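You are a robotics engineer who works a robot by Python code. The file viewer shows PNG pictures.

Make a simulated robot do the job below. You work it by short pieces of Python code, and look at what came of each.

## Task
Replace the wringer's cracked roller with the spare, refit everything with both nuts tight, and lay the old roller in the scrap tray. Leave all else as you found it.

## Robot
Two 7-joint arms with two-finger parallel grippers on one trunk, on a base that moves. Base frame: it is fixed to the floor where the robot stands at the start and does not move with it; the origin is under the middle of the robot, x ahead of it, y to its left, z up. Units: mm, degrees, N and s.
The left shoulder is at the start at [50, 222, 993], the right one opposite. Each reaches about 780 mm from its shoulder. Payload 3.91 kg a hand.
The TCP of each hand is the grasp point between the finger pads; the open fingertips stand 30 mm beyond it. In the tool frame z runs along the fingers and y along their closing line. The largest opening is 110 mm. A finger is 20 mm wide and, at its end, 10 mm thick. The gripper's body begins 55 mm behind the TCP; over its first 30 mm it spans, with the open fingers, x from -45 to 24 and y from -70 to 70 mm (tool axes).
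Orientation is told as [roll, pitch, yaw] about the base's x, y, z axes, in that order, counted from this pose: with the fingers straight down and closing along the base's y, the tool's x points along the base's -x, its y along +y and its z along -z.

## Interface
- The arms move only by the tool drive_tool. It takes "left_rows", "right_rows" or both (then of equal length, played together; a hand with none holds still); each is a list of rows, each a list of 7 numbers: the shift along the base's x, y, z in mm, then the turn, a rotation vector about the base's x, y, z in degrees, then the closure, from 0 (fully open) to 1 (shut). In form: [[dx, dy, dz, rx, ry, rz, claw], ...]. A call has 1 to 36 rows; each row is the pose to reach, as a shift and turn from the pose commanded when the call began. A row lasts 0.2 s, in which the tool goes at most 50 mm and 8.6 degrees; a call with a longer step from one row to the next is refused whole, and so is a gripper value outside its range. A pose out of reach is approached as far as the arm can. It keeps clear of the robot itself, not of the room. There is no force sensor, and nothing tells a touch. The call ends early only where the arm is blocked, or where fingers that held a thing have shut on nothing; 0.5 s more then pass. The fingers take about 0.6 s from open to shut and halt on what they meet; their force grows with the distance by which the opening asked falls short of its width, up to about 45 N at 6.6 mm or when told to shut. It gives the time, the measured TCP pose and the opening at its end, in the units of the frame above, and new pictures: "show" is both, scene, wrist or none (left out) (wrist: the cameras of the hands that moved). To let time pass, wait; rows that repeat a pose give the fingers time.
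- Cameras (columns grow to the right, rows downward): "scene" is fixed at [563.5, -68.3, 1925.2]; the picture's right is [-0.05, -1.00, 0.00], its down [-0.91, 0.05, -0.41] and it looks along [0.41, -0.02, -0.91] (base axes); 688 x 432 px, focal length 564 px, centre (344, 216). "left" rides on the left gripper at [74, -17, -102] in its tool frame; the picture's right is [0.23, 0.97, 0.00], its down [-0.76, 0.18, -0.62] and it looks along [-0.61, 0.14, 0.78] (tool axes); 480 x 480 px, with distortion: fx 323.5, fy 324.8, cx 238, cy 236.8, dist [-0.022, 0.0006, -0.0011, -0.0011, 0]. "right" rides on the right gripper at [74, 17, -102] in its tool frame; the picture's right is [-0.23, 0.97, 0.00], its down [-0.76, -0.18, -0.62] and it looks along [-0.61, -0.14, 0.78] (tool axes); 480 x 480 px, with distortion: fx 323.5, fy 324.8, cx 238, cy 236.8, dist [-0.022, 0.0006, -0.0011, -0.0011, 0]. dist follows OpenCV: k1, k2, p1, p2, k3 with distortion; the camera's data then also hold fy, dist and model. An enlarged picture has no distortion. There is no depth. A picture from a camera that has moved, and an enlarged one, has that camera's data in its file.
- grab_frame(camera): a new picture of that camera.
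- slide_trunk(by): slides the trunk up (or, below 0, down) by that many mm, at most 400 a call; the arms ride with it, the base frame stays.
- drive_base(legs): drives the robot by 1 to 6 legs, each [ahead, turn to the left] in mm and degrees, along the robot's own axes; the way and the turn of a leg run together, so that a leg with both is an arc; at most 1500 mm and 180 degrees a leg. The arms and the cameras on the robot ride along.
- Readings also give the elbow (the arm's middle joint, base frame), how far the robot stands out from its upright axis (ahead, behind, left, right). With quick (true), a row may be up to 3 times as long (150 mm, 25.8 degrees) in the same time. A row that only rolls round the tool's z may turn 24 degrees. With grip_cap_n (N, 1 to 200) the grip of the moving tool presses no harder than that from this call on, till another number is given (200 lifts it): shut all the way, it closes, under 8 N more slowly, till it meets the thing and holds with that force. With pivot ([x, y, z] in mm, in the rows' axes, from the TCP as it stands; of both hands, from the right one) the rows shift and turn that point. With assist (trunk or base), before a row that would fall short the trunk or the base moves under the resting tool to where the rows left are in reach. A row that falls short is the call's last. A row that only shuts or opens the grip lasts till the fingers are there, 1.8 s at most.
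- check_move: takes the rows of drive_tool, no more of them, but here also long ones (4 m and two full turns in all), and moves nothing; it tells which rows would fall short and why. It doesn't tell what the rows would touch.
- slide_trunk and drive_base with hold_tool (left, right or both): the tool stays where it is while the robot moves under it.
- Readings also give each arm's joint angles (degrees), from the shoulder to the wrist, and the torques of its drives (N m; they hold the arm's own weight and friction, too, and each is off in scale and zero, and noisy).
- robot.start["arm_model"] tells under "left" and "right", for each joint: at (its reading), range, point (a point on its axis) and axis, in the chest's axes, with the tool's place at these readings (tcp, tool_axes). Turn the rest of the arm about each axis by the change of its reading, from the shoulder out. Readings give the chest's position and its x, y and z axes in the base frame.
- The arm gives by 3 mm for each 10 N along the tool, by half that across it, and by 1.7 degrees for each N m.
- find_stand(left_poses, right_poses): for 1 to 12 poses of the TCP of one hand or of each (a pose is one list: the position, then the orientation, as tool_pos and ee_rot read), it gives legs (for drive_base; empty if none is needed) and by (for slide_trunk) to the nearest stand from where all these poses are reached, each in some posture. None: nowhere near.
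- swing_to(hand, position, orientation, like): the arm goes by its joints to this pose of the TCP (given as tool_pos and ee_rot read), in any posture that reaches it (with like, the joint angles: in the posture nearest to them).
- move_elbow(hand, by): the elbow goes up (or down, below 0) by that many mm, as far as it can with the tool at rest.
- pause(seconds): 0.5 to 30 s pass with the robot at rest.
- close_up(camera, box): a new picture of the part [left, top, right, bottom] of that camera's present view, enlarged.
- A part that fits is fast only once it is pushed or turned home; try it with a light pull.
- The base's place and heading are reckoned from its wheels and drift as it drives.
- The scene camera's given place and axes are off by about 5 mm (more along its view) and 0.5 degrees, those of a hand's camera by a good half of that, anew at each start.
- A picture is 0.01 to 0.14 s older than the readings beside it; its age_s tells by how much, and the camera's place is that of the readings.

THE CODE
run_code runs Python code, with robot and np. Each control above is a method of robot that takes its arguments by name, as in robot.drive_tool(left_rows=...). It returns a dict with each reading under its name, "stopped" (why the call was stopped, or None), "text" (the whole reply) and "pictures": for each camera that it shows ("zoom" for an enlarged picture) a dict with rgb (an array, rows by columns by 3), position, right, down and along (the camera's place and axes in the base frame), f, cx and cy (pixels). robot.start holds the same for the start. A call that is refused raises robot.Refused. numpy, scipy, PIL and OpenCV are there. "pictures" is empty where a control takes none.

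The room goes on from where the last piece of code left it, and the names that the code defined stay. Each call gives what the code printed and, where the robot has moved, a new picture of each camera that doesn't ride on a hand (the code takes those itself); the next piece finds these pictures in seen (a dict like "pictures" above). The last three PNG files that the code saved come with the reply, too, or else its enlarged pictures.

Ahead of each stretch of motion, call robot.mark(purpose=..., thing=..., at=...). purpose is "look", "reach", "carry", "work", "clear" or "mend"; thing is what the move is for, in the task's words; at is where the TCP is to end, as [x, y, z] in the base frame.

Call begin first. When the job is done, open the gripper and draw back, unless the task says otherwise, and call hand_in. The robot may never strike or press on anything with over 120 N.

Request:
begin()

```text
The code runs in /workdir/runs/start0.
t: 0.0
left_tool_pos: [380.8, 134.8, 1115.4]
left_ee_rot: [0.0, 0.1, 0.1]
left_width: 110.0
left_joint angles: [131.8, 30.2, -87.7, 83.7, -53.9, 115.2, -117.3]
left_joint torques: [10.44, -0.51, 4.65, -2.71, -0.03, -0.02, -0.04]
left_elbow: [248.8, 354.5, 1171.2]
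right_tool_pos: [268.0, -79.9, 1090.1]
right_ee_rot: [0.0, 0.0, 0.0]
right_width: 109.7
right_joint angles: [121.7, 25.9, -64.7, 105.5, -47.8, 115.2, -83.9]
right_joint torques: [8.01, 0.95, 4.5, -3.23, 0.05, 0.06, 0.11]
right_elbow: [279.7, -335.5, 1144.7]
trunk travel left (down, up): [-235.0, 247.0]
robot x, y, heading: [0.0, -3.4, -0.0]
stands out: [426.0, 293.0, 418.0, 402.0]
chest position: [-0.1, 0.0, 993.1]
chest axes: [[1.0, 0.0, 0.0], [0.0, 1.0, 0.0], [0.0, 0.0, 1.0]]
at 0 s; pictures: scene
```

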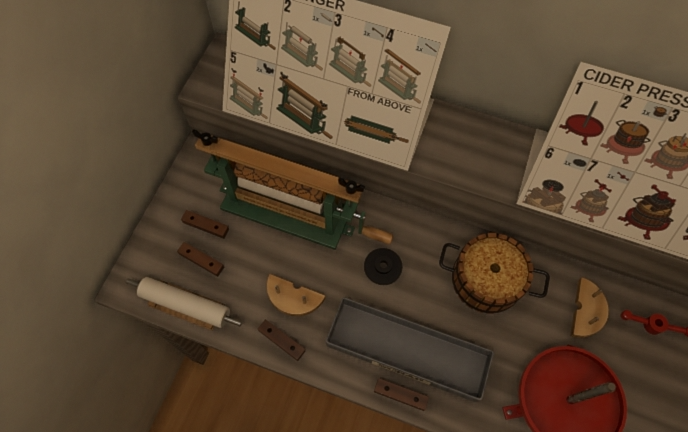

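```python
from PIL import Image
import json
def save(p,name):
    Image.fromarray(np.asarray(p['rgb']).astype(np.uint8)).save(name)
print(robot.start.keys())
print({k:v for k,v in robot.start.items() if k not in('pictures',)})
r=robot.close_up(camera='scene',box=[215,0,455,175]); z1=r['pictures']['zoom']; save(z1,'z1.png')
r=robot.close_up(camera='scene',box=[180,115,400,265]); z2=r['pictures']['zoom']; save(z2,'z2.png')
r=robot.close_up(camera='scene',box=[110,200,330,370]); z3=r['pictures']['zoom']; save(z3,'z3.png')
print({k:(v if k!='rgb' else v.shape) for k,v in z2.items()})
```

```text
dict_keys(['stopped', 'text', 't', 'left_tool_pos', 'left_ee_rot', 'left_width', 'left_joint angles', 'left_joint torques', 'left_elbow', 'right_tool_pos', 'right_ee_rot', 'right_width', 'right_joint angles', 'right_joint torques', 'right_elbow', 'trunk travel left (down, up)', 'robot x, y, heading', 'stands out', 'chest position', 'chest axes', 'pictures', 'arm_model'])
{'stopped': None, 'text': 't: 0.0\nleft_tool_pos: [380.8, 134.8, 1115.4]\nleft_ee_rot: [0.0, 0.1, 0.1]\nleft_width: 110.0\nleft_joint angles: [131.8, 30.2, -87.7, 83.7, -53.9, 115.2, -117.3]\nleft_joint torques: [10.44, -0.51, 4.65, -2.71, -0.03, -0.02, -0.04]\nleft_elbow: [248.8, 354.5, 1171.2]\nright_tool_pos: [268.0, -79.9, 1090.1]\nright_ee_rot: [0.0, 0.0, 0.0]\nright_width: 109.7\nright_joint angles: [121.7, 25.9, -64.7, 105.5, -47.8, 115.2, -83.9]\nright_joint torques: [8.01, 0.95, 4.5, -3.23, 0.05, 0.06, 0.11]\nright_elbow: [279.7, -335.5, 1144.7]\ntrunk travel left (down, up): [-235.0, 247.0]\nrobot x, y, heading: [0.0, -3.4, -0.0]\nstands out: [426.0, 293.0, 418.0, 402.0]\nchest position: [-0.1, 0.0, 993.1]\nchest axes: [[1.0, 0.0, 0.0], [0.0, 1.0, 0.0], [0.0, 0.0, 1.0]]', 't': 0.0, 'left_tool_pos': [380.8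, 134.8, 1115.4], 'left_ee_rot': [0.0, 0.1, 0.1], 'left_width': 110.0, 'left_joint angles': [131.8, 30.2, -87.7, 83.7, -53.9, 115.2, -117.3], 'left_joint torques': [10.44, -0.51, 4.65, -2.71, -0.03, -0.02, -0.04], 'left_elbow': [248.8, 354.5, 1171.2], 'right_tool_pos': [268.0, -79.9, 1090.1], 'right_ee_rot': [0.0, 0.0, 0.0], 'right_width': 109.7, 'right_joint angles': [121.7, 25.9, -64.7, 105.5, -47.8, 115.2, -83.9], 'right_joint torques': [8.01, 0.95, 4.5, -3.23, 0.05, 0.06, 0.11], 'right_elbow': [279.7, -335.5, 1144.7], 'trunk travel left (down, up)': [-235.0, 247.0], 'robot x, y, heading': [0.0, -3.4, -0.0], 'stands out': [426.0, 293.0, 418.0, 402.0], 'chest position': [-0.1, 0.0, 993.1], 'chest axes': [[1.0, 0.0, 0.0], [0.0, 1.0, 0.0], [0.0, 0.0, 1.0]], 'arm_model': {'left': {'at': [131.8, 30.15, -87.66, 83.7, -53.92, 115.16, -117.27], 'range': [[-66.0, 170.0], [-23.0, 147.0], [-147.0, 147.0], [2.0, 144.0], [-164.0, 164.0], [-115.0, 115.0], [-172.0, 172.0]], 'point': [[50.0, 157.8, 0.0], [50.0, 222.2, 0.0], [107.6, 267.1, 51.5], [248.8, 354.4, 178.8], [299.1, 292.3, 228.7], [380.5, 134.9, 312.2], [380.5, 134.8, 257.2]], 'axis': [[0.0, -1.0, 0.0], [-0.6665, 0.0, 0.7455], [-0.6446, -0.5023, -0.5763], [0.6813, -0.0353, -0.7312], [-0.4155, 0.8037, -0.426], [0.8883, 0.4592, 0.0], [-0.0004, 0.0008, 1.0]], 'slides': [False, False, False, False, False, False, False], 'tcp': [380.6, 134.7, 122.2], 'tool_axes': [[-1.0, -0.0011, -0.0004], [-0.0011, 1.0, -0.0008], [0.0004, -0.0008, -1.0]]}, 'right': {'at': [121.72, 25.92, -64.65, 105.46, -47.8, 115.16, -83.86], 'range': [[-66.0, 170.0], [-23.0, 147.0], [-147.0, 147.0], [2.0, 144.0], [-164.0, 164.0], [-115.0, 115.0], [-172.0, 172.0]], 'point': [[50.0, -157.8, 0.0], [50.0, -222.2, 0.0], [118.3, -261.3, 42.2], [279.9, -336.1, 152.2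], [286.3, -257.2, 203.5], [267.3, -81.0, 286.8], [267.3, -81.0, 231.8]], 'axis': [[0.0, -1.0, 0.0], [0.5258, 0.0, -0.8506], [0.7651, -0.4371, 0.4729], [-0.6343, -0.3851, 0.6704], [-0.097, 0.8999, 0.4251], [-0.9943, -0.107, -0.0003], [0.0003, 0.0, -1.0]], 'slides': [False, False, False, False, False, False, False], 'tcp': [267.4, -81.0, 96.8], 'tool_axes': [[-1.0, 0.0, -0.0003], [0.0, 1.0, 0.0], [0.0003, 0.0, -1.0]]}}}
{'position': array([ 563.5,  -68.3, 1925.2]), 'right': array([-0.0502, -0.9987,  0.    ]), 'down': array([-0.9126,  0.0459, -0.4062]), 'along': array([ 0.4057, -0.0204, -0.9138]), 'f': 1625.7, 'cx': 499.5, 'cy': 290.9, 'age_s': 0.052, 'rgb': (432, 688, 3)}
at 0 s; pictures: z1.png, z2.png, z3.png
```

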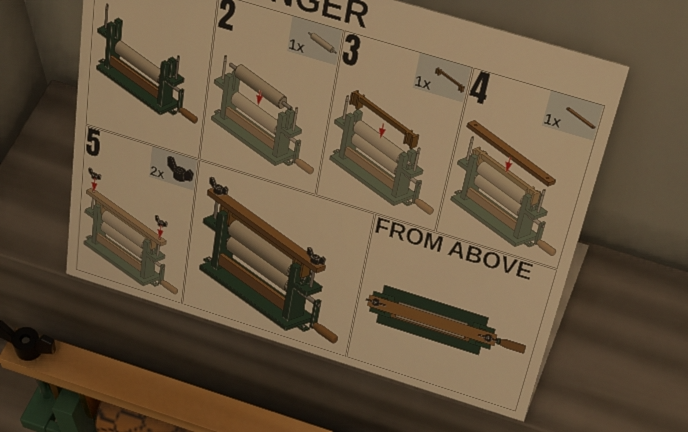

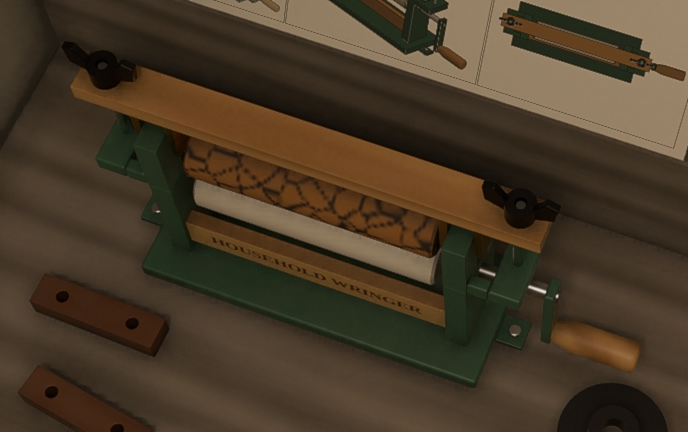

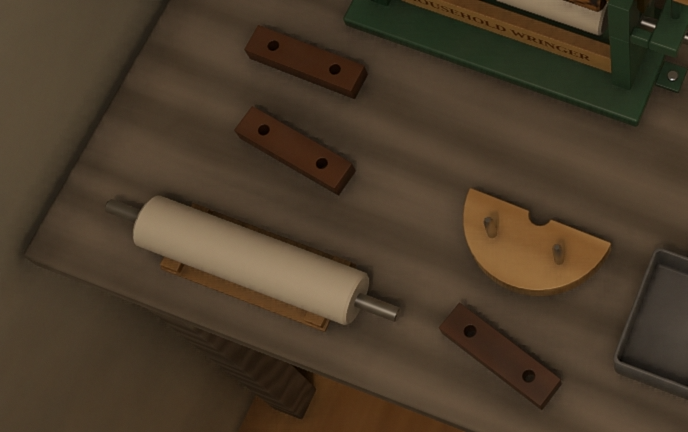

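```python
def zoom(cam,box,name,gain=1.0):
    r=robot.close_up(camera=cam,box=box); z=r['pictures']['zoom']
    a=np.asarray(z['rgb']).astype(float)
    if gain!=1.0: a=255*(a/255)**(1/gain)
    Image.fromarray(a.clip(0,255).astype(np.uint8)).save(name); return z
za=zoom('scene',[270,5,385,95],'z1.png',1.5)
zb=zoom('scene',[325,15,445,110],'z2.png',1.5)
zc=zoom('scene',[222,50,345,145],'z3.png',1.5)
```

```text
at 0 s; pictures: z1.png, z2.png, z3.png
```

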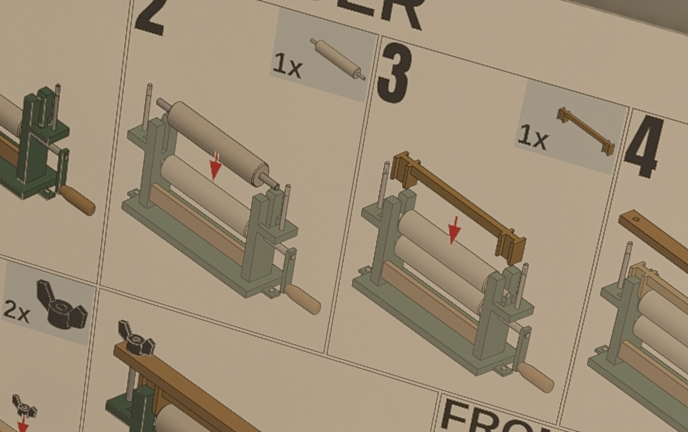

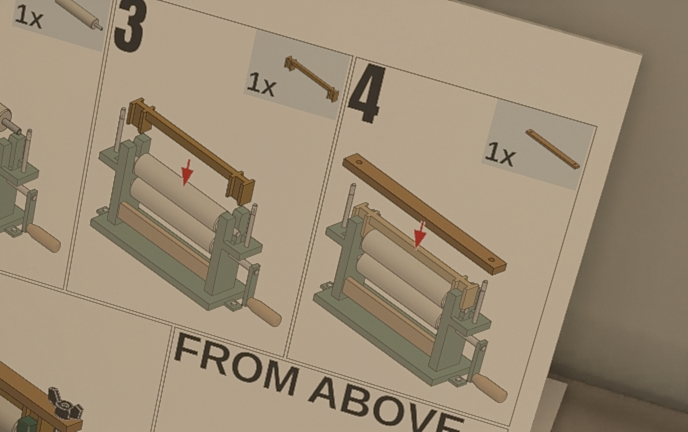

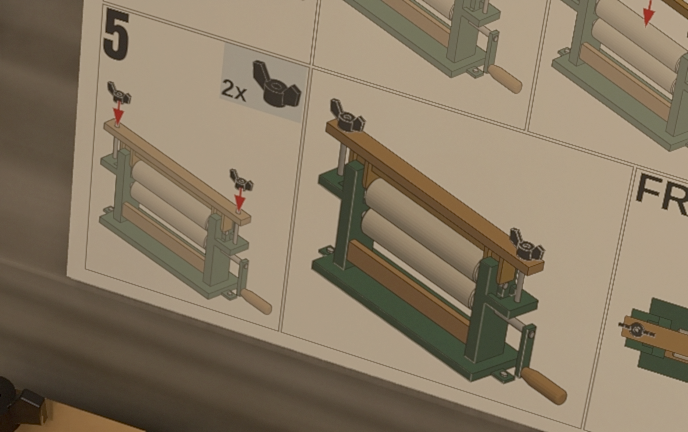

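```python
zl=zoom('scene',[180,120,285,215],'z1.png',1.6)
zr=zoom('scene',[295,165,400,255],'z2.png',1.6)
zt=zoom('scene',[315,280,505,415],'z3.png',1.6)
```

```text
at 0 s; pictures: z1.png, z2.png, z3.png
```

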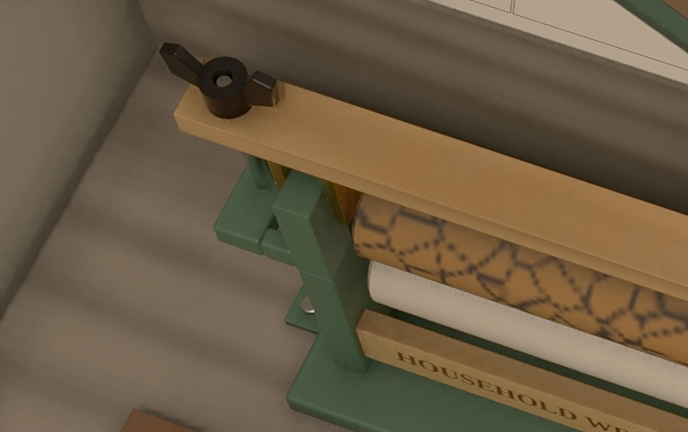

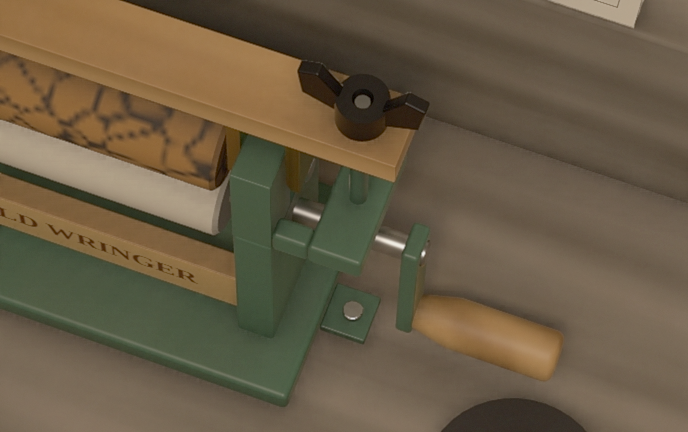

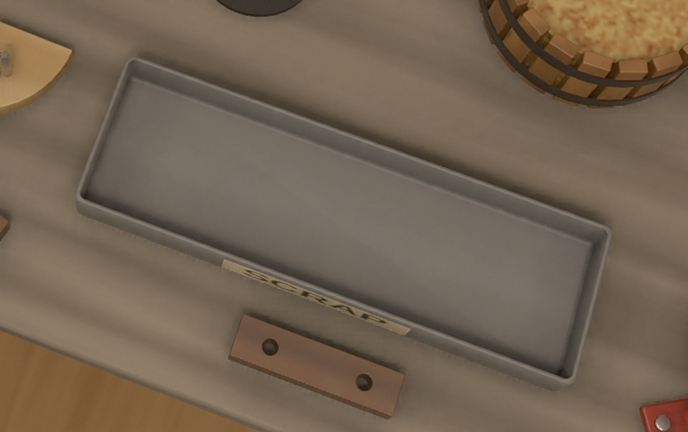

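```python
S0=robot.grab_frame(camera='scene')['pictures']['scene']
L0=robot.grab_frame(camera='left')['pictures']['left']
R0=robot.grab_frame(camera='right')['pictures']['right']
def sv(p,name,gain=1.0,scale=1):
    a=np.asarray(p['rgb']).astype(float)
    a=255*(a/255)**(1/gain)
    im=Image.fromarray(a.clip(0,255).astype(np.uint8))
    if scale!=1: im=im.resize((int(im.width*scale),int(im.height*scale)),Image.LANCZOS)
    im.save(name)
sv(S0,'z1.png',1.6,2); sv(L0,'z2.png',1.4); sv(R0,'z3.png',1.4)
print({k:(v if k!='rgb' else v.shape) for k,v in L0.items()})
```

```text
{'position': array([ 305.1,  117.6, 1217.2]), 'right': array([-0.2271,  0.9739, -0.001 ]), 'down': array([0.7619, 0.1783, 0.6227]), 'along': array([ 0.6066,  0.1406, -0.7825]), 'f': 323.5, 'cx': 238.0, 'cy': 236.8, 'fy': 324.8, 'dist': array([-0.022 ,  0.0006, -0.0011, -0.0011,  0.    ]), 'model': 'radial', 'age_s': 0.036, 'rgb': (480, 480, 3)}
at 0 s; pictures: z1.png, z2.png, z3.png
```

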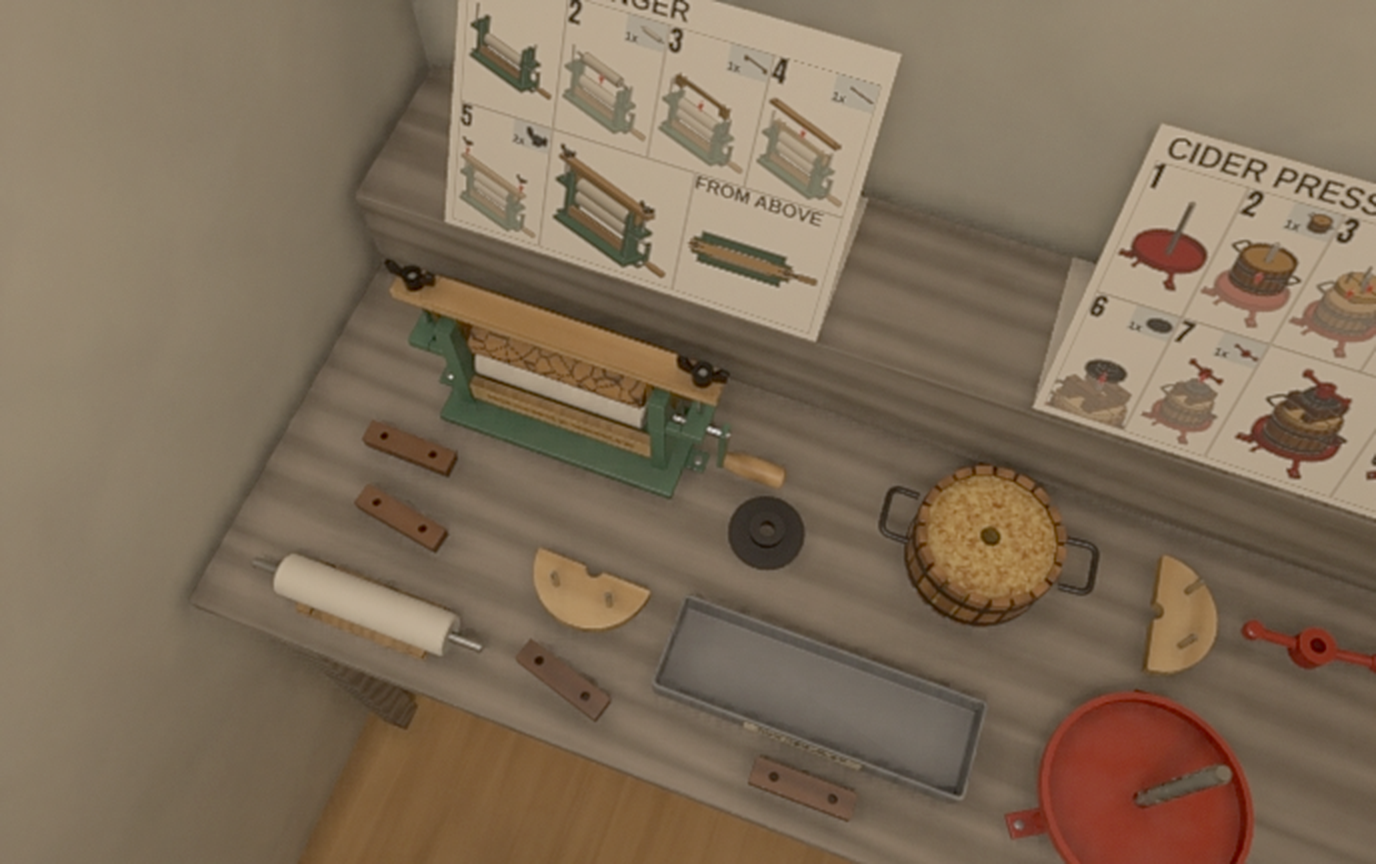

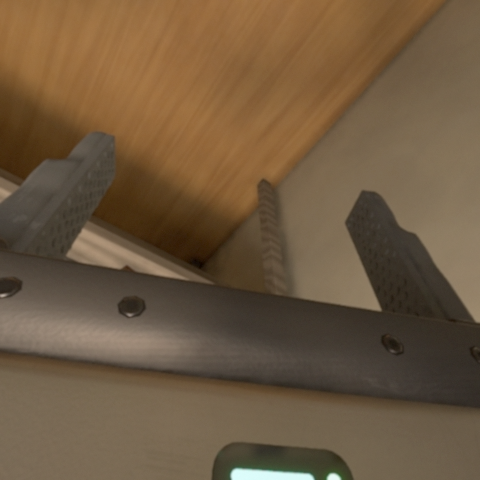

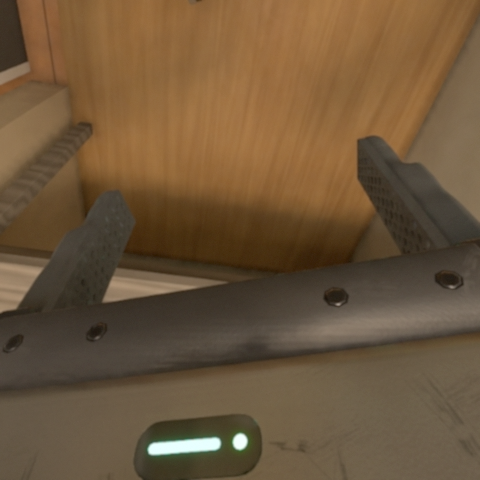

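```python
import cv2
def ray(p,u,v):
    f=p['f']; fy=p.get('fy',f)
    if p.get('dist') is not None:
        K=np.array([[f,0,p['cx']],[0,fy,p['cy']],[0,0,1]])
        x,y=cv2.undistortPoints(np.array([[[u,v]]],float),K,np.array(p['dist'],float)).ravel()
    else:
        x=(u-p['cx'])/f; y=(v-p['cy'])/fy
    d=np.array(p['along'])+x*np.array(p['right'])+y*np.array(p['down'])
    return np.array(p['position'],float),d/np.linalg.norm(d)
def atz(p,u,v,z):
    o,d=ray(p,u,v); return o+d*(z-o[2])/d[2]
def proj(p,X):
    X=np.atleast_2d(X)-np.array(p['position'])
    c=np.stack([X@p['right'],X@p['down'],X@p['along']],1)
    f=p['f']; fy=p.get('fy',f)
    K=np.array([[f,0,p['cx']],[0,fy,p['cy']],[0,0,1]])
    d=np.array(p['dist'],float) if p.get('dist') is not None else np.zeros(5)
    uv,_=cv2.projectPoints(c,np.zeros(3),np.zeros(3),K,d)
    return uv.reshape(-1,2).squeeze()
def tri(obs):
    A=np.zeros((3,3));b=np.zeros(3);rs=[]
    for p,u,v in obs:
        o,d=ray(p,u,v);M=np.eye(3)-np.outer(d,d);A+=M;b+=M@o;rs.append((o,M))
    X=np.linalg.solve(A,b)
    return X,[round(float(np.linalg.norm(M@(X-o))),2) for o,M in rs]
np.set_printoptions(precision=2,suppress=True)
zl0=zoom('left',[0,120,240,300],'z1.png',1.3)
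zr0=zoom('right',[0,180,320,340],'z2.png',1.3)
zs0=zoom('scene',[80,250,400,432],'z3.png',1.6)
print(atz(L0,265,183,0),atz(S0,204,360,0))
```

```text
[939.12 382.02   0.  ] [914.23 383.93   0.  ]
at 0 s; pictures: z1.png, z2.png, z3.png
```

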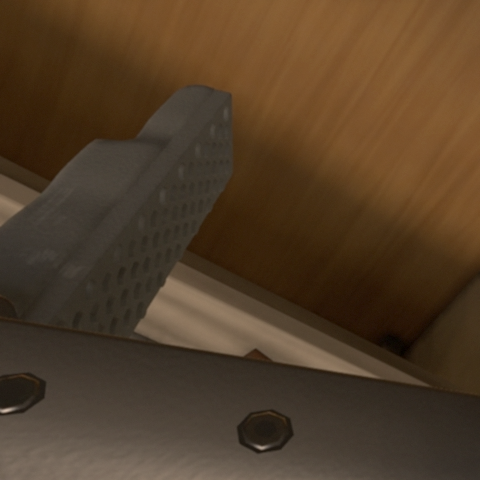

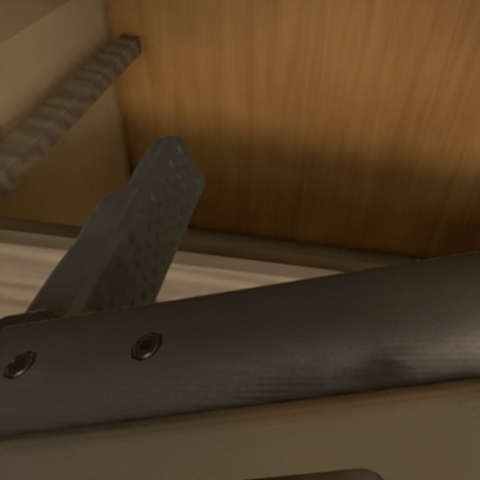

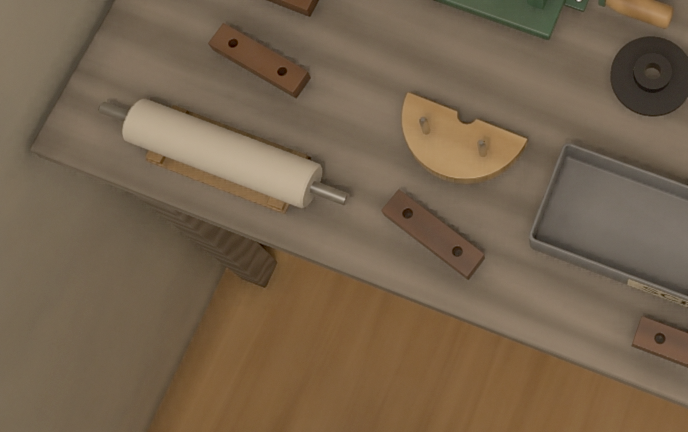

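```python
def plane(p,a,b):
    o,d1=ray(p,*a);_,d2=ray(p,*b);n=np.cross(d1,d2);n/=np.linalg.norm(n);return o,n
def hit(p,uv,pl):
    o,d=ray(p,*uv);o2,n=pl;return o+d*((o2-o)@n)/(d@n)
pl=plane(zs0,(33,148),(688,400))
for uv in [(0,175),(178,262),(380,375)]: print(hit(zl0,uv,pl))
for uv in [(0,228),(190,250),(340,273)]: print(hit(zr0,uv,pl))
for H in (750,800,850):
    print(H,[atz(S0,u,v,H) for u,v in [(97,300),(390,432),(221,207),(335,247)]])
```

```text
[ 637.94 -205.63  747.38]
[696.5  -68.69 746.69]
[778.57 128.81 766.81]
[ 475.95 -585.8   744.08]
[ 566.5  -374.36  741.84]
[ 642.92 -192.93  751.32]
750 [array([915.57, 442.45, 750.  ]), array([ 621.11, -160.87,  750.  ]), array([1121.99,  186.18,  750.  ]), array([1010.91,  -70.76,  750.  ])]
800 [array([900.59, 420.72, 800.  ]), array([ 618.66, -156.93,  800.  ]), array([1098.23,  175.36,  800.  ]), array([991.87, -70.65, 800.  ])]
850 [array([885.61, 398.99, 850.  ]), array([ 616.21, -152.99,  850.  ]), array([1074.47,  164.53,  850.  ]), array([972.84, -70.55, 850.  ])]
at 0 s; pictures: none, as the robot has not moved
```

```python
H=748
bR=atz(zr,352,311,H+6); bL=atz(zl,310,304,H+6)
print(bR,bL,np.linalg.norm(bL-bR))
ax=(bL-bR);ax/=np.linalg.norm(ax); nn=np.array([ax[1],-ax[0],0]); print(ax,nn,np.degrees(np.arctan2(nn[1],nn[0])))
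C=(bL+bR)/2
mid=(C,nn)
def W(X): 
    X=np.array(X)-np.array([C[0],C[1],0]); return np.array([X@nn,X@ax,X[2]])
print('C',C)
print('nutR',W(hit(zr,(362,97),mid)),hit(zr,(362,97),mid),'nutL',W(hit(zl,(224,76),mid)),hit(zl,(224,76),mid))
print('studbase R',W(hit(zr,(358,200),mid)),'L',W(hit(zl,(263,184),mid)))
print('base corners',W(atz(zr,286,397,H+12)),W(atz(zl,290,395,H+12)))
for nm,(u,v,z) in dict(blk1=(205,222,H+15),blk2=(201,258,H+15),spareL=(127,281,H+35),spareR=(241,324,H+35),half=(295,295,H+10),blk3=(282,339,H+15),disc=(383,266,H+5),trayA=(345,298,H+35),trayB=(492,351,H+35),trayC=(482,398,H+35),trayD=(328,342,H+35),corner=(97,300,H),edge=(390,432,H),back1=(191,134,H),back2=(400,203,H),basket=(495,268,H+120)).items():
    X=atz(S0,u,v,z);print(nm,X,W(X))
```

```text
[1049.04 -104.33  754.  ] [1171.36  177.94  754.  ] 307.6416836814585
[0.4  0.92 0.  ] [ 0.92 -0.4   0.  ] -23.429470908161345
C [1110.2   36.8  754. ]
nutR [  -0.   -156.04  975.1 ] [1048.15 -106.37  975.1 ] nutL [  0.   147.76 975.38] [1168.95  172.38  975.38]
studbase R [  -0.   -155.44  878.5 ] L [ -0.   151.42 879.1 ]
base corners [ -53.08 -141.12  760.  ] [-52.09 138.81 760.  ]
blk1 [1080.42  217.79  763.  ] [-99.28 154.22 763.  ]
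blk2 [995.03 222.25 763.  ] [-179.41  124.36  763.  ]
spareL [943.91 370.23 783.  ] [-285.16  239.81  783.  ]
spareR [840.28 128.23 783.  ] [-284.02  -23.44  783.  ]
half [903.02  19.14 758.  ] [-183.08  -98.59  758.  ]
blk3 [809.74  46.83 763.  ] [-279.67 -110.27  763.  ]
disc [ 960.17 -173.62  753.  ] [ -54.   -252.73  753.  ]
trayA [884.09 -86.5  783.  ] [-158.44 -203.04  783.  ]
trayB [ 760.42 -374.78  783.  ] [-157.29 -516.73  783.  ]
trayC [ 671.95 -341.34  783.  ] [-251.76 -521.22  783.  ]
trayD [794.82 -47.66 783.  ] [-255.79 -202.9   783.  ]
corner [916.17 443.32 748.  ] [-339.67  295.85  748.  ]
edge [ 621.21 -161.02  748.  ] [-370.02 -375.95  748.  ]
back1 [1323.52  267.2   748.  ] [104.12 296.22 748.  ]
back2 [1112.42 -225.18  748.  ] [ 106.21 -239.5   748.  ]
basket [ 906.05 -383.18  868.  ] [ -20.33 -466.54  868.  ]
at 0 s; pictures: none, as the robot has not moved
```

```python
def Bf(u,v,z): return np.array([C[0],C[1],0])+u*nn+v*ax+np.array([0,0,z])
# wall / floor line
for uv in [(205,262),(300,160),(443,3)]: print('wall L0',W(atz(L0,*uv,0)))
for uv in [(355,255),(478,20)]: print('wall R0',W(atz(R0,*uv,0)))
for uv in [(185,365),(150,430)]: print('wall S',W(atz(S0,*uv,0)))
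print('legR',W(atz(R0,88,128,0)),'legL',W(atz(L0,265,183,0)))
ris=(Bf(105,0,0),nn)
print('riser top',W(hit(S0,(178,99),ris)),W(hit(S0,(500,205),ris)))
zt_=W(hit(S0,(178,99),ris))[2]
for uv in [(223,110),(408,169),(433,99),(212,33)]: print('on riser',W(atz(S0,*uv,zt_)))
vv=W(atz(S0,408,169,zt_))[1]
print('sheet top',W(hit(S0,(451,27),(Bf(0,vv,0),ax))))
rows=[[60,40,-340,0,0,0,1]]+[[60-20*i,80,-340,0,0,0,1] for i in range(1,16)]
r=robot.check_move(right_rows=rows);print(r['text']);print(r.keys())
```

```text
wall L0 [240.99 292.03   0.  ]
wall L0 [-460.07  295.85   -0.  ]
wall L0 [-1110.61   292.3     -0.  ]
wall R0 [143.55 303.97   0.  ]
wall R0 [-847.7   298.57    0.  ]
wall S [-354.91  292.7     0.  ]
wall S [-576.37  304.21    0.  ]
legR [-275.78 -930.5     0.  ] legL [-294.24  248.73    0.  ]
riser top [105.   288.24 894.12] [ 105.   -439.47  889.52]
on riser [113.59 182.96 894.12]
on riser [ 115.94 -239.83  894.12]
on riser [ 302.08 -237.44  894.12]
on riser [299.05 299.89 894.12]
sheet top [ 288.5  -239.83 1131.52]
right hand would fall short: row 10, 11, 12, 13, 14, 15, 16 (row 10: the arm would meet the robot's body; short by 21.0 mm and 0.0 degrees; no clear posture reaches the last pose from here; it does with the base 200.0 mm ahead and 0.0 to the left; with assist the robot looks for a place from which the rows are in reach)
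dict_keys(['stopped', 'text', 'right hand would fall short', 'pictures'])
at 0 s; pictures: scene
```

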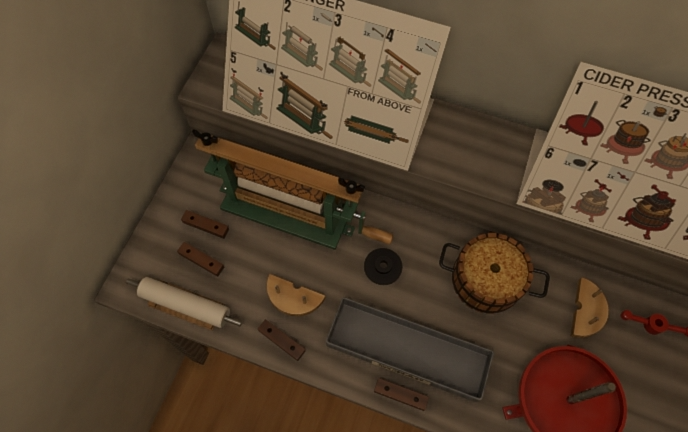

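```python
for dz in (-440,-540,-620):
    rows=[[20,0,-300,0,0,0,1],[-20,60,dz,0,0,0,1]]+[[-20-20*i,70,dz,0,0,0,1] for i in range(1,12)]
    r=robot.check_move(right_rows=rows);print(dz,r['text'][:200])
from scipy.spatial.transform import Rotation as Rot
from scipy.optimize import least_squares
AM=robot.start['arm_model']
def fk(hand,q):
    m=AM[hand];R=np.eye(3);t=np.zeros(3);pts=[]
    for i in range(7):
        a=np.array(m['axis'][i]);p=np.array(m['point'][i])
        pts.append(R@p+t)
        Ri=Rot.from_rotvec(a/np.linalg.norm(a)*np.radians(q[i]-m['at'][i])).as_matrix()
        t=R@(p-Ri@p)+t;R=R@Ri
    return R@np.array(m['tcp'])+t,R@np.array(m['tool_axes']).T,np.array(pts)
R_DOWN=np.diag([-1.,1,-1])
def Rrpy(rpy): return Rot.from_euler('xyz',rpy,degrees=True).as_matrix()@R_DOWN
def ik(hand,P,Rt,q0,w=0.02):
    rg=np.array(AM[hand]['range'])
    q0=np.clip(q0,rg[:,0]+.5,rg[:,1]-.5)
    def f(q):
        p,R,pts=fk(hand,q)
        return np.r_[p-P,3*np.degrees(Rot.from_matrix(R@Rt.T).as_rotvec()),w*(q-q0)]
    s=least_squares(f,q0,bounds=(rg[:,0],rg[:,1]));return s.x,np.linalg.norm(s.fun[:6])
HD=np.degrees(np.arctan2(nn[1],nn[0]))
def test(u0,v0,phi,zc,T):
    Rz=Rot.from_euler('z',phi,degrees=True).as_matrix();o=np.array([u0,v0,zc])
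    q={'left':np.array(AM['left']['at']),'right':np.array(AM['right']['at'])}
    for hand,nm,P,yaw in T:
        q[hand],e=ik(hand,Rz.T@(np.array(P)-o),Rz.T@Rrpy([0,0,yaw]),q[hand])
        pts=fk(hand,q[hand])[2]
        print(hand,nm,'err %.1f'%e,q[hand].round(0),'elbow',(Rz@pts[3]+o).round(0))
T=[('left','nut',(0,152,970),0),('left','nutup',(0,152,1020),0),('left','mid',(0,0,1010),90),('left','roller',(0,0,890),90),('left','spare',(-285,108,783),90),('left','tray',(-206,-360,780),90),
('right','nut',(0,-152,970),0),('right','mid',(0,0,1010),90),('right','roller',(0,0,890),90),('right','tray',(-206,-360,780),90),('right','spare',(-285,108,783),90)]
test(-490,-160,8,1190,T)
print(robot.find_stand(left_poses=[list(Bf(0,152,970))+[0,0,HD]],right_poses=[list(Bf(0,-152,970))+[0,0,HD]])['text'])
```

```text
-440 right hand would fall short: row 5, 6, 7, 8, 9, 10, 11, 12, 13 (row 5: the arm would meet the robot's body; short by 16.0 mm and 0.0 degrees; no clear posture reaches the last pose from here; it does 
-540 right hand would fall short: row 4, 5, 6, 7, 8, 9, 10, 11, 12, 13 (row 4: the arm would meet the robot's body; short by 16.0 mm and 0.0 degrees; no clear posture reaches the last pose from here; it do
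-620 right hand would fall short: row 2, 3, 4, 5, 6, 7, 8, 9, 10, 11, 12, 13 (row 2: the arm would meet the robot's body; short by 57.0 mm and 0.0 degrees; no clear posture reaches the last pose from here;
left nut err 0.0 [  97.   39. -107.   78.  -82.   79. -151.] elbow [-257.  273. 1213.]
left nutup err 0.0 [ 102.   40. -105.   78.  -79.   84. -151.] elbow [-261.  273. 1234.]
left mid err 0.0 [ 105.   21. -111.   79.  -73.   78.  -44.] elbow [-209.  192. 1255.]
left roller err 0.0 [  92.   18. -116.   75.  -81.   66.  -43.] elbow [-195.  180. 1193.]
left spare err 0.0 [  75.   60. -129.  129. -134.   58.  -13.] elbow [-354.  336. 1136.]
left tray err 25.7 [  42.  -23.  -90.   65. -138.   82.   -9.] elbow [-275.  -41.  994.]
right nut err 0.0 [  90.   20.  -96.   83.  -89.   84. -109.] elbow [-114. -416. 1189.]
right mid err 61.6 [  99.   -3. -102.   73.  -90.   76. -172.] elbow [-124. -299. 1232.]
right roller err 57.0 [  93.   -8. -120.   69.  -90.   58. -172.] elbow [-128. -274. 1198.]
right tray err 0.0 [  90.   49. -147.  126. -132.   47. -168.] elbow [-179. -562. 1174.]
right spare err 24.5 [  41.  -23.  -90.   67. -139.   84. -172.] elbow [-255. -215.  990.]
legs: [[0.0, 7.1], [604.7, 0.0], [0.0, -22.1]]
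by: 100.0
at 0 s; pictures: scene
```

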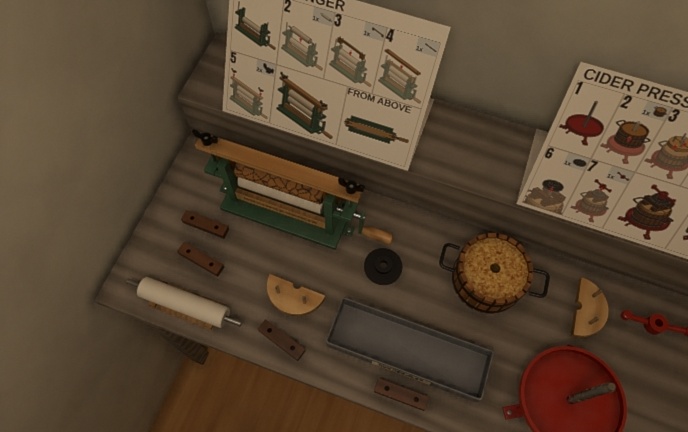

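```python
def topmap(p,z,name,ur=(-360,160),vr=(320,-620),s=1.4):
    us=np.arange(ur[1],ur[0],-1/s);vs=np.arange(vr[0],vr[1],-1/s)
    U,V=np.meshgrid(us,vs,indexing='ij')
    X=np.array([C[0],C[1],z])+U[...,None]*nn+V[...,None]*ax
    uv=proj(p,X.reshape(-1,3)).reshape(*U.shape,2).astype(np.float32)
    im=cv2.remap(np.asarray(p['rgb']).astype(np.uint8),uv[...,0],uv[...,1],cv2.INTER_CUBIC)
    im=(255*(im/255.)**(1/1.6)).astype(np.uint8)
    for u in range(-350,200,50):
        y=int((ur[1]-u)*s);cv2.line(im,(0,y),(im.shape[1],y),(255,255,0) if u%100==0 else (150,150,120),1);cv2.putText(im,str(u),(2,y-2),0,0.45,(255,255,255),1)
    for v in range(-600,350,50):
        x=int((vr[0]-v)*s);cv2.line(im,(x,0),(x,im.shape[0]),(255,255,0) if v%100==0 else (150,150,120),1);cv2.putText(im,str(v),(x+2,im.shape[0]-4),0,0.45,(255,255,255),1)
    Image.fromarray(im).save(name)
topmap(S0,755,'z1.png')
for y in (0,-80,-160):
  for z in (650,):
    rows=[[20,0,-300,0,0,0,1],[0,y+80,z-1090,0,0,0,1]]+[[-10*i,y+80,z-1090,0,0,0,1] for i in range(1,24)]
    r=robot.check_move(right_rows=rows);t=r['text'];print(y,z,t[t.find('('):][:90])
# same with the camera turned away from the body
for z in (750,650,600,550,500):
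    rows=[[20,0,-100,0,0,-90,1],[20,0,-300,0,0,-179,1],[40,20,z-1090,0,0,-179,1]]+[[40-10*i,20,z-1090,0,0,-179,1] for i in range(1,28)]
    r=robot.check_move(right_rows=rows);t=r['text'];print('away',z,t[t.find('('):][:90])
```

```text
0 650 (row 9: the arm would meet the robot's body; short by 6.0 mm and 0.0 degrees; no clear pos
-80 650 (row 9: the arm would meet the robot's body; short by 7.0 mm and 0.0 degrees; no clear pos
-160 650 (row 9: the arm would meet the robot's body; short by 6.0 mm and 0.0 degrees; no clear pos
away 750 (row 16: joint 4 at its end (1 is at the shoulder); short by 10.0 mm and 0.0 degrees; no c
away 650 (row 18: the arm would meet the robot's body; short by 11.0 mm and 0.0 degrees; no clear p
away 600 (row 18: the arm would meet the robot's body; short by 12.0 mm and 0.0 degrees; no clear p
away 550 (row 12: the arm would meet the robot's body; short by 5.0 mm and 0.0 degrees; no clear po
away 500 (row 11: the arm would meet the robot's body; short by 6.0 mm and 0.0 degrees; no clear po
at 0 s; pictures: scene, z1.png
```

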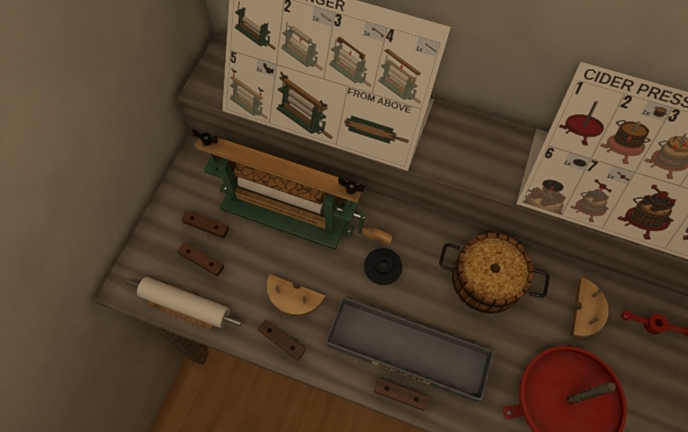

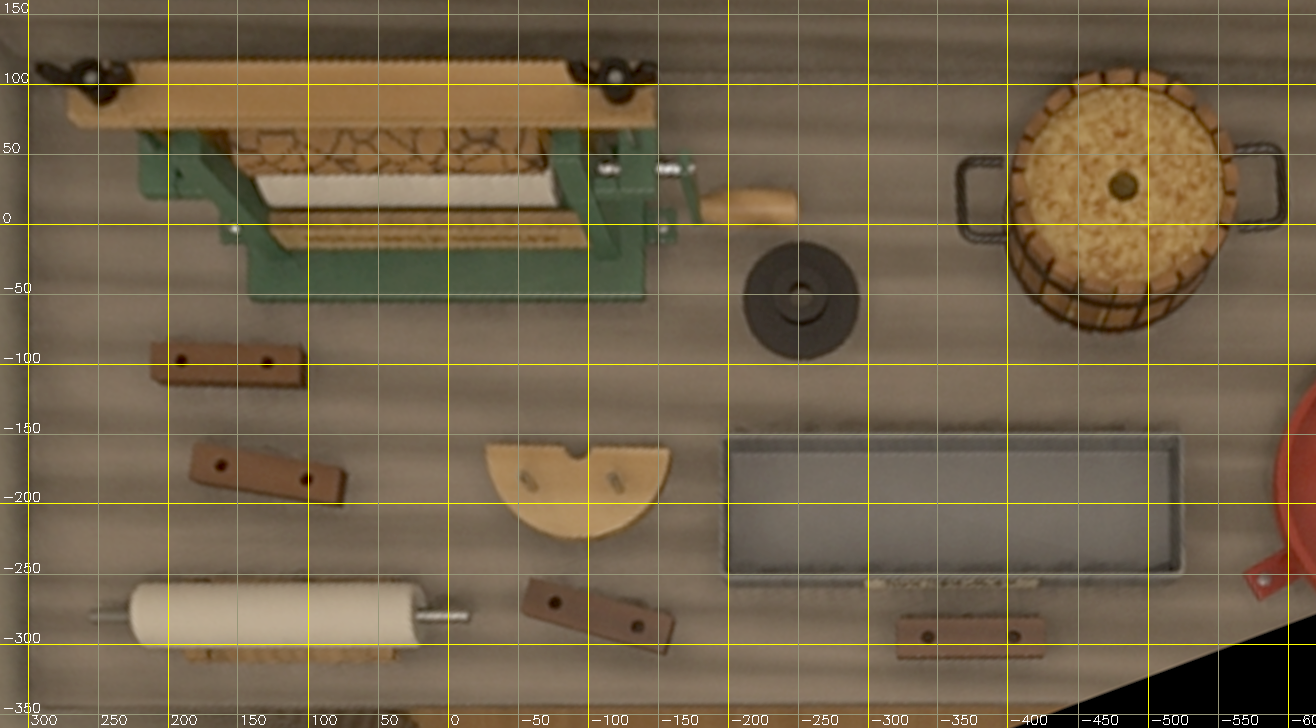

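```python
def ik2(hand,P,Rt,q0):
    rg=np.array(AM[hand]['range']);midq=rg.mean(1);hw=(rg[:,1]-rg[:,0])/2
    q0=np.clip(q0,rg[:,0]+.5,rg[:,1]-.5)
    def f(q):
        p,R,pts=fk(hand,q)
        return np.r_[p-P,3*np.degrees(Rot.from_matrix(R@Rt.T).as_rotvec()),3*((q-midq)/hw)**3]
    s=least_squares(f,q0,bounds=(rg[:,0],rg[:,1]));return s.x,np.linalg.norm(s.fun[:6])
def test(u0,v0,phi,zc,T):
    print('stand',u0,v0,phi,zc)
    Rz=Rot.from_euler('z',phi,degrees=True).as_matrix();o=np.array([u0,v0,zc])
    for hand,nm,P,yaw in T:
        q0=np.array([60,20,-50,80,-50,100,0.])
        q,e=ik2(hand,Rz.T@(np.array(P)-o),Rz.T@Rrpy([0,0,yaw]),q0)
        pts=fk(hand,q)[2]
        print('  ',hand,nm,'err %.1f'%e,q.round(0),'elbow',(Rz@pts[3]+o).round(0))
T=[('left','nut',(0,152,995),180),('left','nutup',(0,152,1040),180),('left','mid',(0,0,1040),270),('left','yoke',(0,0,965),270),('left','hold',(10,180,1080),180),('left','nutT',(-130,50,783),180),
('right','nut',(0,-152,995),180),('right','mid',(0,0,1020),90),('right','roller',(0,0,900),90),('right','tray',(-206,-345,790),90),('right','spare',(-285,108,800),90),('right','bar',(-122,-150,780),90),('right','nutT',(-290,-230,783),180)]
test(-505,-110,12,1210,T)
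test(-495,-90,8,1200,T)
test(-490,-60,0,1200,T)
```

```text
stand -505 -110 12 1210
   left nut err 0.0 [  93.   26. -100.   69.  -84.   83.   31.] elbow [-255.  284. 1220.]
   left nutup err 0.0 [  99.   25. -102.   70.  -80.   85.   31.] elbow [-257.  283. 1249.]
   left mid err 0.0 [ 100.    6. -103.   65.  -76.   84.  135.] elbow [-217.  189. 1257.]
   left yoke err 0.0 [  89.    6. -100.   64.  -86.   80.  136.] elbow [-213.  189. 1201.]
   left hold err 0.0 [ 103.   25. -103.   63.  -76.   89.   24.] elbow [-260.  281. 1270.]
   left nutT err 0.0 [  63.   24. -100.   89. -115.   70.   60.] elbow [-281.  271. 1082.]
   right nut err 0.0 [  95.   34. -101.   90.  -86.   81.   68.] elbow [-126. -408. 1227.]
   right mid err 0.1 [  99.    4. -105.   64.  -75.   81.  159.] elbow [-120. -260. 1251.]
   right roller err 0.1 [ 78.   3. -95.  58. -97.  79. 158.] elbow [-125. -254. 1148.]
   right tray err 0.1 [ -11.   61.  -29.  124. -138.   77.  147.] elbow [-369. -570. 1058.]
   right spare err 4.8 [  24.  -20.  -68.   73. -164.   99.  172.] elbow [-320. -177.  962.]
   right bar err 0.1 [  36.   31.  -69.   99. -135.   86.  162.] elbow [-222. -419. 1002.]
   right nutT err 0.1 [  35.   51.  -96.  131. -149.   79.  100.] elbow [-252. -508. 1043.]
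stand -495 -90 8 1200
   left nut err 0.0 [  95.   32. -101.   79.  -84.   83.   38.] elbow [-237.  314. 1219.]
   left nutup err 0.0 [ 101.   32. -103.   79.  -79.   86.   38.] elbow [-240.  312. 1248.]
   left mid err 0.0 [ 103.   10. -105.   72.  -73.   82.  141.] elbow [-194.  211. 1263.]
   left yoke err 0.0 [  92.   11. -102.   72.  -85.   80.  143.] elbow [-188.  213. 1205.]
   left hold err 0.0 [ 106.   32. -104.   73.  -75.   89.   31.] elbow [-246.  313. 1269.]
   left nutT err 0.0 [  64.   28. -101.   96. -117.   71.   67.] elbow [-253.  290. 1076.]
   right nut err 0.0 [  96.   32. -102.   90.  -85.   82.   66.] elbow [-135. -404. 1225.]
   right mid err 0.0 [ 101.    3. -106.   66.  -74.   81.  158.] elbow [-124. -258. 1251.]
   right roller err 0.1 [ 80.   2. -96.  61. -96.  79. 158.] elbow [-125. -254. 1146.]
   right tray err 0.1 [  -6.   65.  -34.  125. -135.   76.  145.] elbow [-375. -564. 1062.]
   right spare err 3.8 [  22.  -19.  -71.   78. -164.  102.  172.] elbow [-323. -175.  947.]
   right bar err 0.1 [  39.   32.  -72.  101. -133.   87.  162.] elbow [-226. -418. 1000.]
   right nutT err 0.1 [  36.   53.  -96.  133. -148.   80.   96.] elbow [-272. -510. 1040.]
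stand -490 -60 0 1200
   left nut err 0.0 [  95.   43. -100.   91.  -86.   83.   47.] elbow [-208.  349. 1218.]
   left nutup err 0.0 [ 102.   42. -102.   90.  -81.   86.   47.] elbow [-211.  348. 1246.]
   left mid err 0.0 [ 106.   18. -107.   81.  -73.   80.  150.] elbow [-160.  236. 1273.]
   left yoke err 0.0 [  93.   19. -103.   81.  -85.   79.  152.] elbow [-152.  239. 1210.]
   left hold err 0.0 [ 108.   44. -104.   86.  -77.   90.   41.] elbow [-221.  353. 1266.]
   left nutT err 0.0 [  62.   33. -100.  102. -120.   72.   76.] elbow [-212.  308. 1074.]
   right nut err 0.0 [  96.   24. -102.   85.  -83.   81.   59.] elbow [-162. -387. 1226.]
   right mid err 0.0 [  99.   -3. -103.   62.  -75.   82.  153.] elbow [-147. -246. 1243.]
   right roller err 0.0 [ 79.  -4. -96.  57. -96.  80. 152.] elbow [-150. -241. 1144.]
   right tray err 0.1 [  15.   65.  -53.  120. -130.   74.  140.] elbow [-392. -546. 1070.]
   right spare err 0.2 [  22.  -18.  -78.   82. -161.  103.  172.] elbow [-331. -174.  945.]
   right bar err 0.1 [  46.   29.  -79.   98. -130.   84.  158.] elbow [-244. -408. 1014.]
   right nutT err 0.1 [  39.   53.  -96.  131. -145.   79.   86.] elbow [-319. -508. 1046.]
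at 0 s; pictures: none, as the robot has not moved
```

```python
def show(r,keys=('left_tool_pos','left_ee_rot','left_width','left_joint angles','left_elbow','right_tool_pos','right_ee_rot','right_width','right_joint angles','right_elbow','stands out','chest position','robot x, y, heading')):
    print('stopped',r['stopped'],'t',r.get('t'))
    for k in keys: print(' ',k,r.get(k))
robot.mark(purpose='reach',thing='wringer nuts',at=[381,135,1115])
r=robot.slide_trunk(by=200,hold_tool='both');show(r);ST=r
p=np.array(r['right_tool_pos'])
for y in (0,-100,-180,-240):
  for z in (850,750,650):
    rows=[[40,0,-200,0,0,0,1],[20,y-p[1],z-p[2],0,0,0,1]]+[[20-10*i,y-p[1],z-p[2],0,0,0,1] for i in range(1,24)]
    t=robot.check_move(right_rows=rows)['text'];print(y,z,t[t.find('('):][:90])
```

```text
stopped None t 3.7
  left_tool_pos [379.9, 133.7, 1115.3]
  left_ee_rot [0.0, 0.1, 0.1]
  left_width 110.0
  left_joint angles [114.9, 40.5, -97.4, 112.3, -69.2, 91.2, -109.1]
  left_elbow [267.7, 397.7, 1289.9]
  right_tool_pos [266.8, -81.4, 1090.3]
  right_ee_rot [0.0, 0.0, 0.0]
  right_width 109.7
  right_joint angles [100.7, 32.4, -79.6, 132.4, -72.4, 95.6, -78.3]
  right_elbow [308.3, -366.8, 1243.4]
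  stands out [425.0, 293.0, 462.0, 426.0]
  chest position [1.3, -0.0, 1193.3]
  robot x, y, heading [0.0, -3.4, -0.0]
0 850 (row 11: the arm would meet the robot's body; short by 6.0 mm and 0.0 degrees; no clear po
0 750 (row 11: the arm would meet the robot's body; short by 6.0 mm and 0.0 degrees; no clear po
0 650 (row 11: the arm would meet the robot's body; short by 5.0 mm and 0.0 degrees; no clear po
-100 850 (row 11: the arm would meet the robot's body; short by 5.0 mm and 0.0 degrees; no clear po
-100 750 (row 11: the arm would meet the robot's body; short by 7.0 mm and 0.0 degrees; no clear po
-100 650 (row 11: the arm would meet the robot's body; short by 5.0 mm and 0.0 degrees; no clear po
-180 850 (row 11: joint 4 at its end (1 is at the shoulder); short by 6.0 mm and 0.0 degrees; no cl
-180 750 (row 12: the arm would meet the robot's body; short by 11.0 mm and 0.0 degrees; no clear p
-180 650 (row 12: the arm would meet the robot's body; short by 11.0 mm and 0.0 degrees; no clear p
-240 850 (row 11: joint 4 at its end (1 is at the shoulder); short by 10.0 mm and 0.0 degrees; no c
-240 750 (row 15: the arm would meet the robot's body; short by 9.0 mm and 0.0 degrees; no clear po
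-240 650 (row 14: the arm would meet the robot's body; short by 13.0 mm and 0.0 degrees; no clear p
at 4 s; pictures: scene
```

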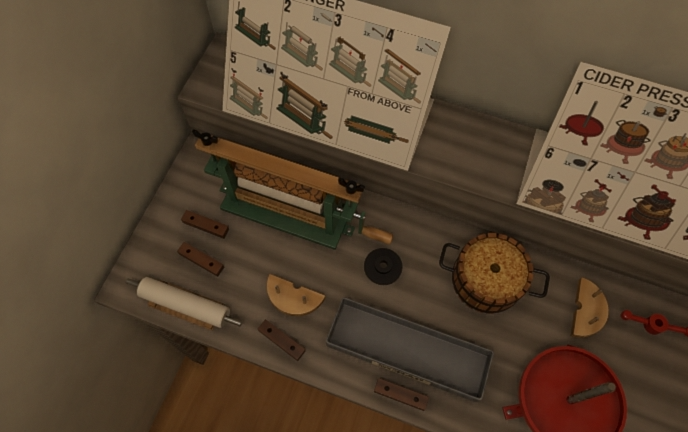

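```python
def RW(yaw,tilt=0,pitch=0):
    # orientation in wringer frame: yaw about z, then tilt about u (fingers lean to +v for tilt>0), pitch about v
    return Rot.from_euler('y',pitch,degrees=True).as_matrix()@Rot.from_euler('x',tilt,degrees=True).as_matrix()@Rrpy([0,0,yaw])
def test(u0,v0,phi,zc,T):
    print('stand',u0,v0,phi,zc)
    Rz=Rot.from_euler('z',phi,degrees=True).as_matrix();o=np.array([u0,v0,zc])
    for hand,nm,P,yaw,tilt in T:
        q0=np.array([60,20,-50,80,-50,100,0.])
        q,e=ik2(hand,Rz.T@(np.array(P)-o),Rz.T@RW(yaw,tilt),q0)
        pts=fk(hand,q)[2]
        print('  ',hand,nm,'err %.1f'%e,q.round(0),'elbow',(Rz@pts[3]+o).round(0),'wrist',(Rz@pts[5]+o).round(0))
T=[('left','nut',(0,152,995),180,0),('left','nutup',(0,152,1040),180,0),('left','mid',(0,0,1040),90,0),('left','yoke',(0,0,965),90,0),('left','hold',(20,175,1080),180,0),('left','nutT',(-120,40,783),180,0),('left','bar',(-122,-150,780),90,0),
('right','nut',(0,-152,995),180,0),('right','mid',(0,0,1000),-90,22),('right','roller',(0,0,900),-90,22),('right','tray',(-206,-345,790),-90,22),('right','spare',(-285,108,800),-90,22),('right','bar',(-122,-150,780),-90,0),('right','nutT',(-290,-230,783),180,0)]
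test(-520,-177,14,1193,T)
print(W([0,-3.4,0]),Bf(-520,-177,0),HD+14)
```

```text
stand -520 -177 14 1193
   left nut err 0.0 [  94.   24. -100.   56.  -83.   85.   18.] elbow [-280.  220. 1207.] wrist [  -0.  152. 1185.]
   left nutup err 0.0 [  99.   24. -102.   56.  -79.   88.   17.] elbow [-281.  217. 1234.] wrist [  -0.  152. 1230.]
   left mid err 0.0 [ 100.    9. -101.   59.  -76.   87.  -55.] elbow [-247.  148. 1241.] wrist [  -0.    0. 1230.]
   left yoke err 0.0 [ 90.   9. -99.  59. -85.  82. -54.] elbow [-244.  150. 1192.] wrist [  -0.    0. 1155.]
   left hold err 0.0 [ 102.   18. -101.   40.  -77.   94.    7.] elbow [-267.  190. 1247.] wrist [  20.  175. 1270.]
   left nutT err 0.0 [  66.   27.  -98.   84. -110.   70.   48.] elbow [-313.  227. 1080.] wrist [-120.   40.  973.]
   left bar err 0.0 [  65.   -2. -101.   70. -112.   73.  -26.] elbow [-260.   86. 1062.] wrist [-122. -150.  970.]
   right nut err 0.0 [  97.   24. -102.   79.  -82.   82.   69.] elbow [-122. -411. 1221.] wrist [   0. -152. 1185.]
   right mid err 0.0 [ 88.   8. -89.  63. -84.  69. -23.] elbow [-124. -332. 1181.] wrist [   0.  -71. 1176.]
   right roller err 0.0 [ 76.   6. -89.  57. -92.  62. -27.] elbow [-134. -323. 1119.] wrist [   0.  -71. 1076.]
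   right tray err 0.0 [  12.   74.  -57.  124. -120.   45.  -30.] elbow [-320. -646. 1099.] wrist [-206. -416.  966.]
   right spare err 0.1 [  55.  -14.  -99.   75. -130.   61.   20.] elbow [-214. -238. 1028.] wrist [-285.   37.  976.]
   right bar err 0.0 [  65.   24. -101.   92. -115.   71.   -2.] elbow [-147. -419. 1073.] wrist [-122. -150.  970.]
   right nutT err 0.1 [  49.   38. -104.  127. -140.   82.  111.] elbow [-199. -498. 1028.] wrist [-290. -230.  973.]
[-1002.68  -478.33     0.  ] [562.7   81.16   0.  ] -9.429470908161345
at 4 s; pictures: none, as the robot has not moved
```

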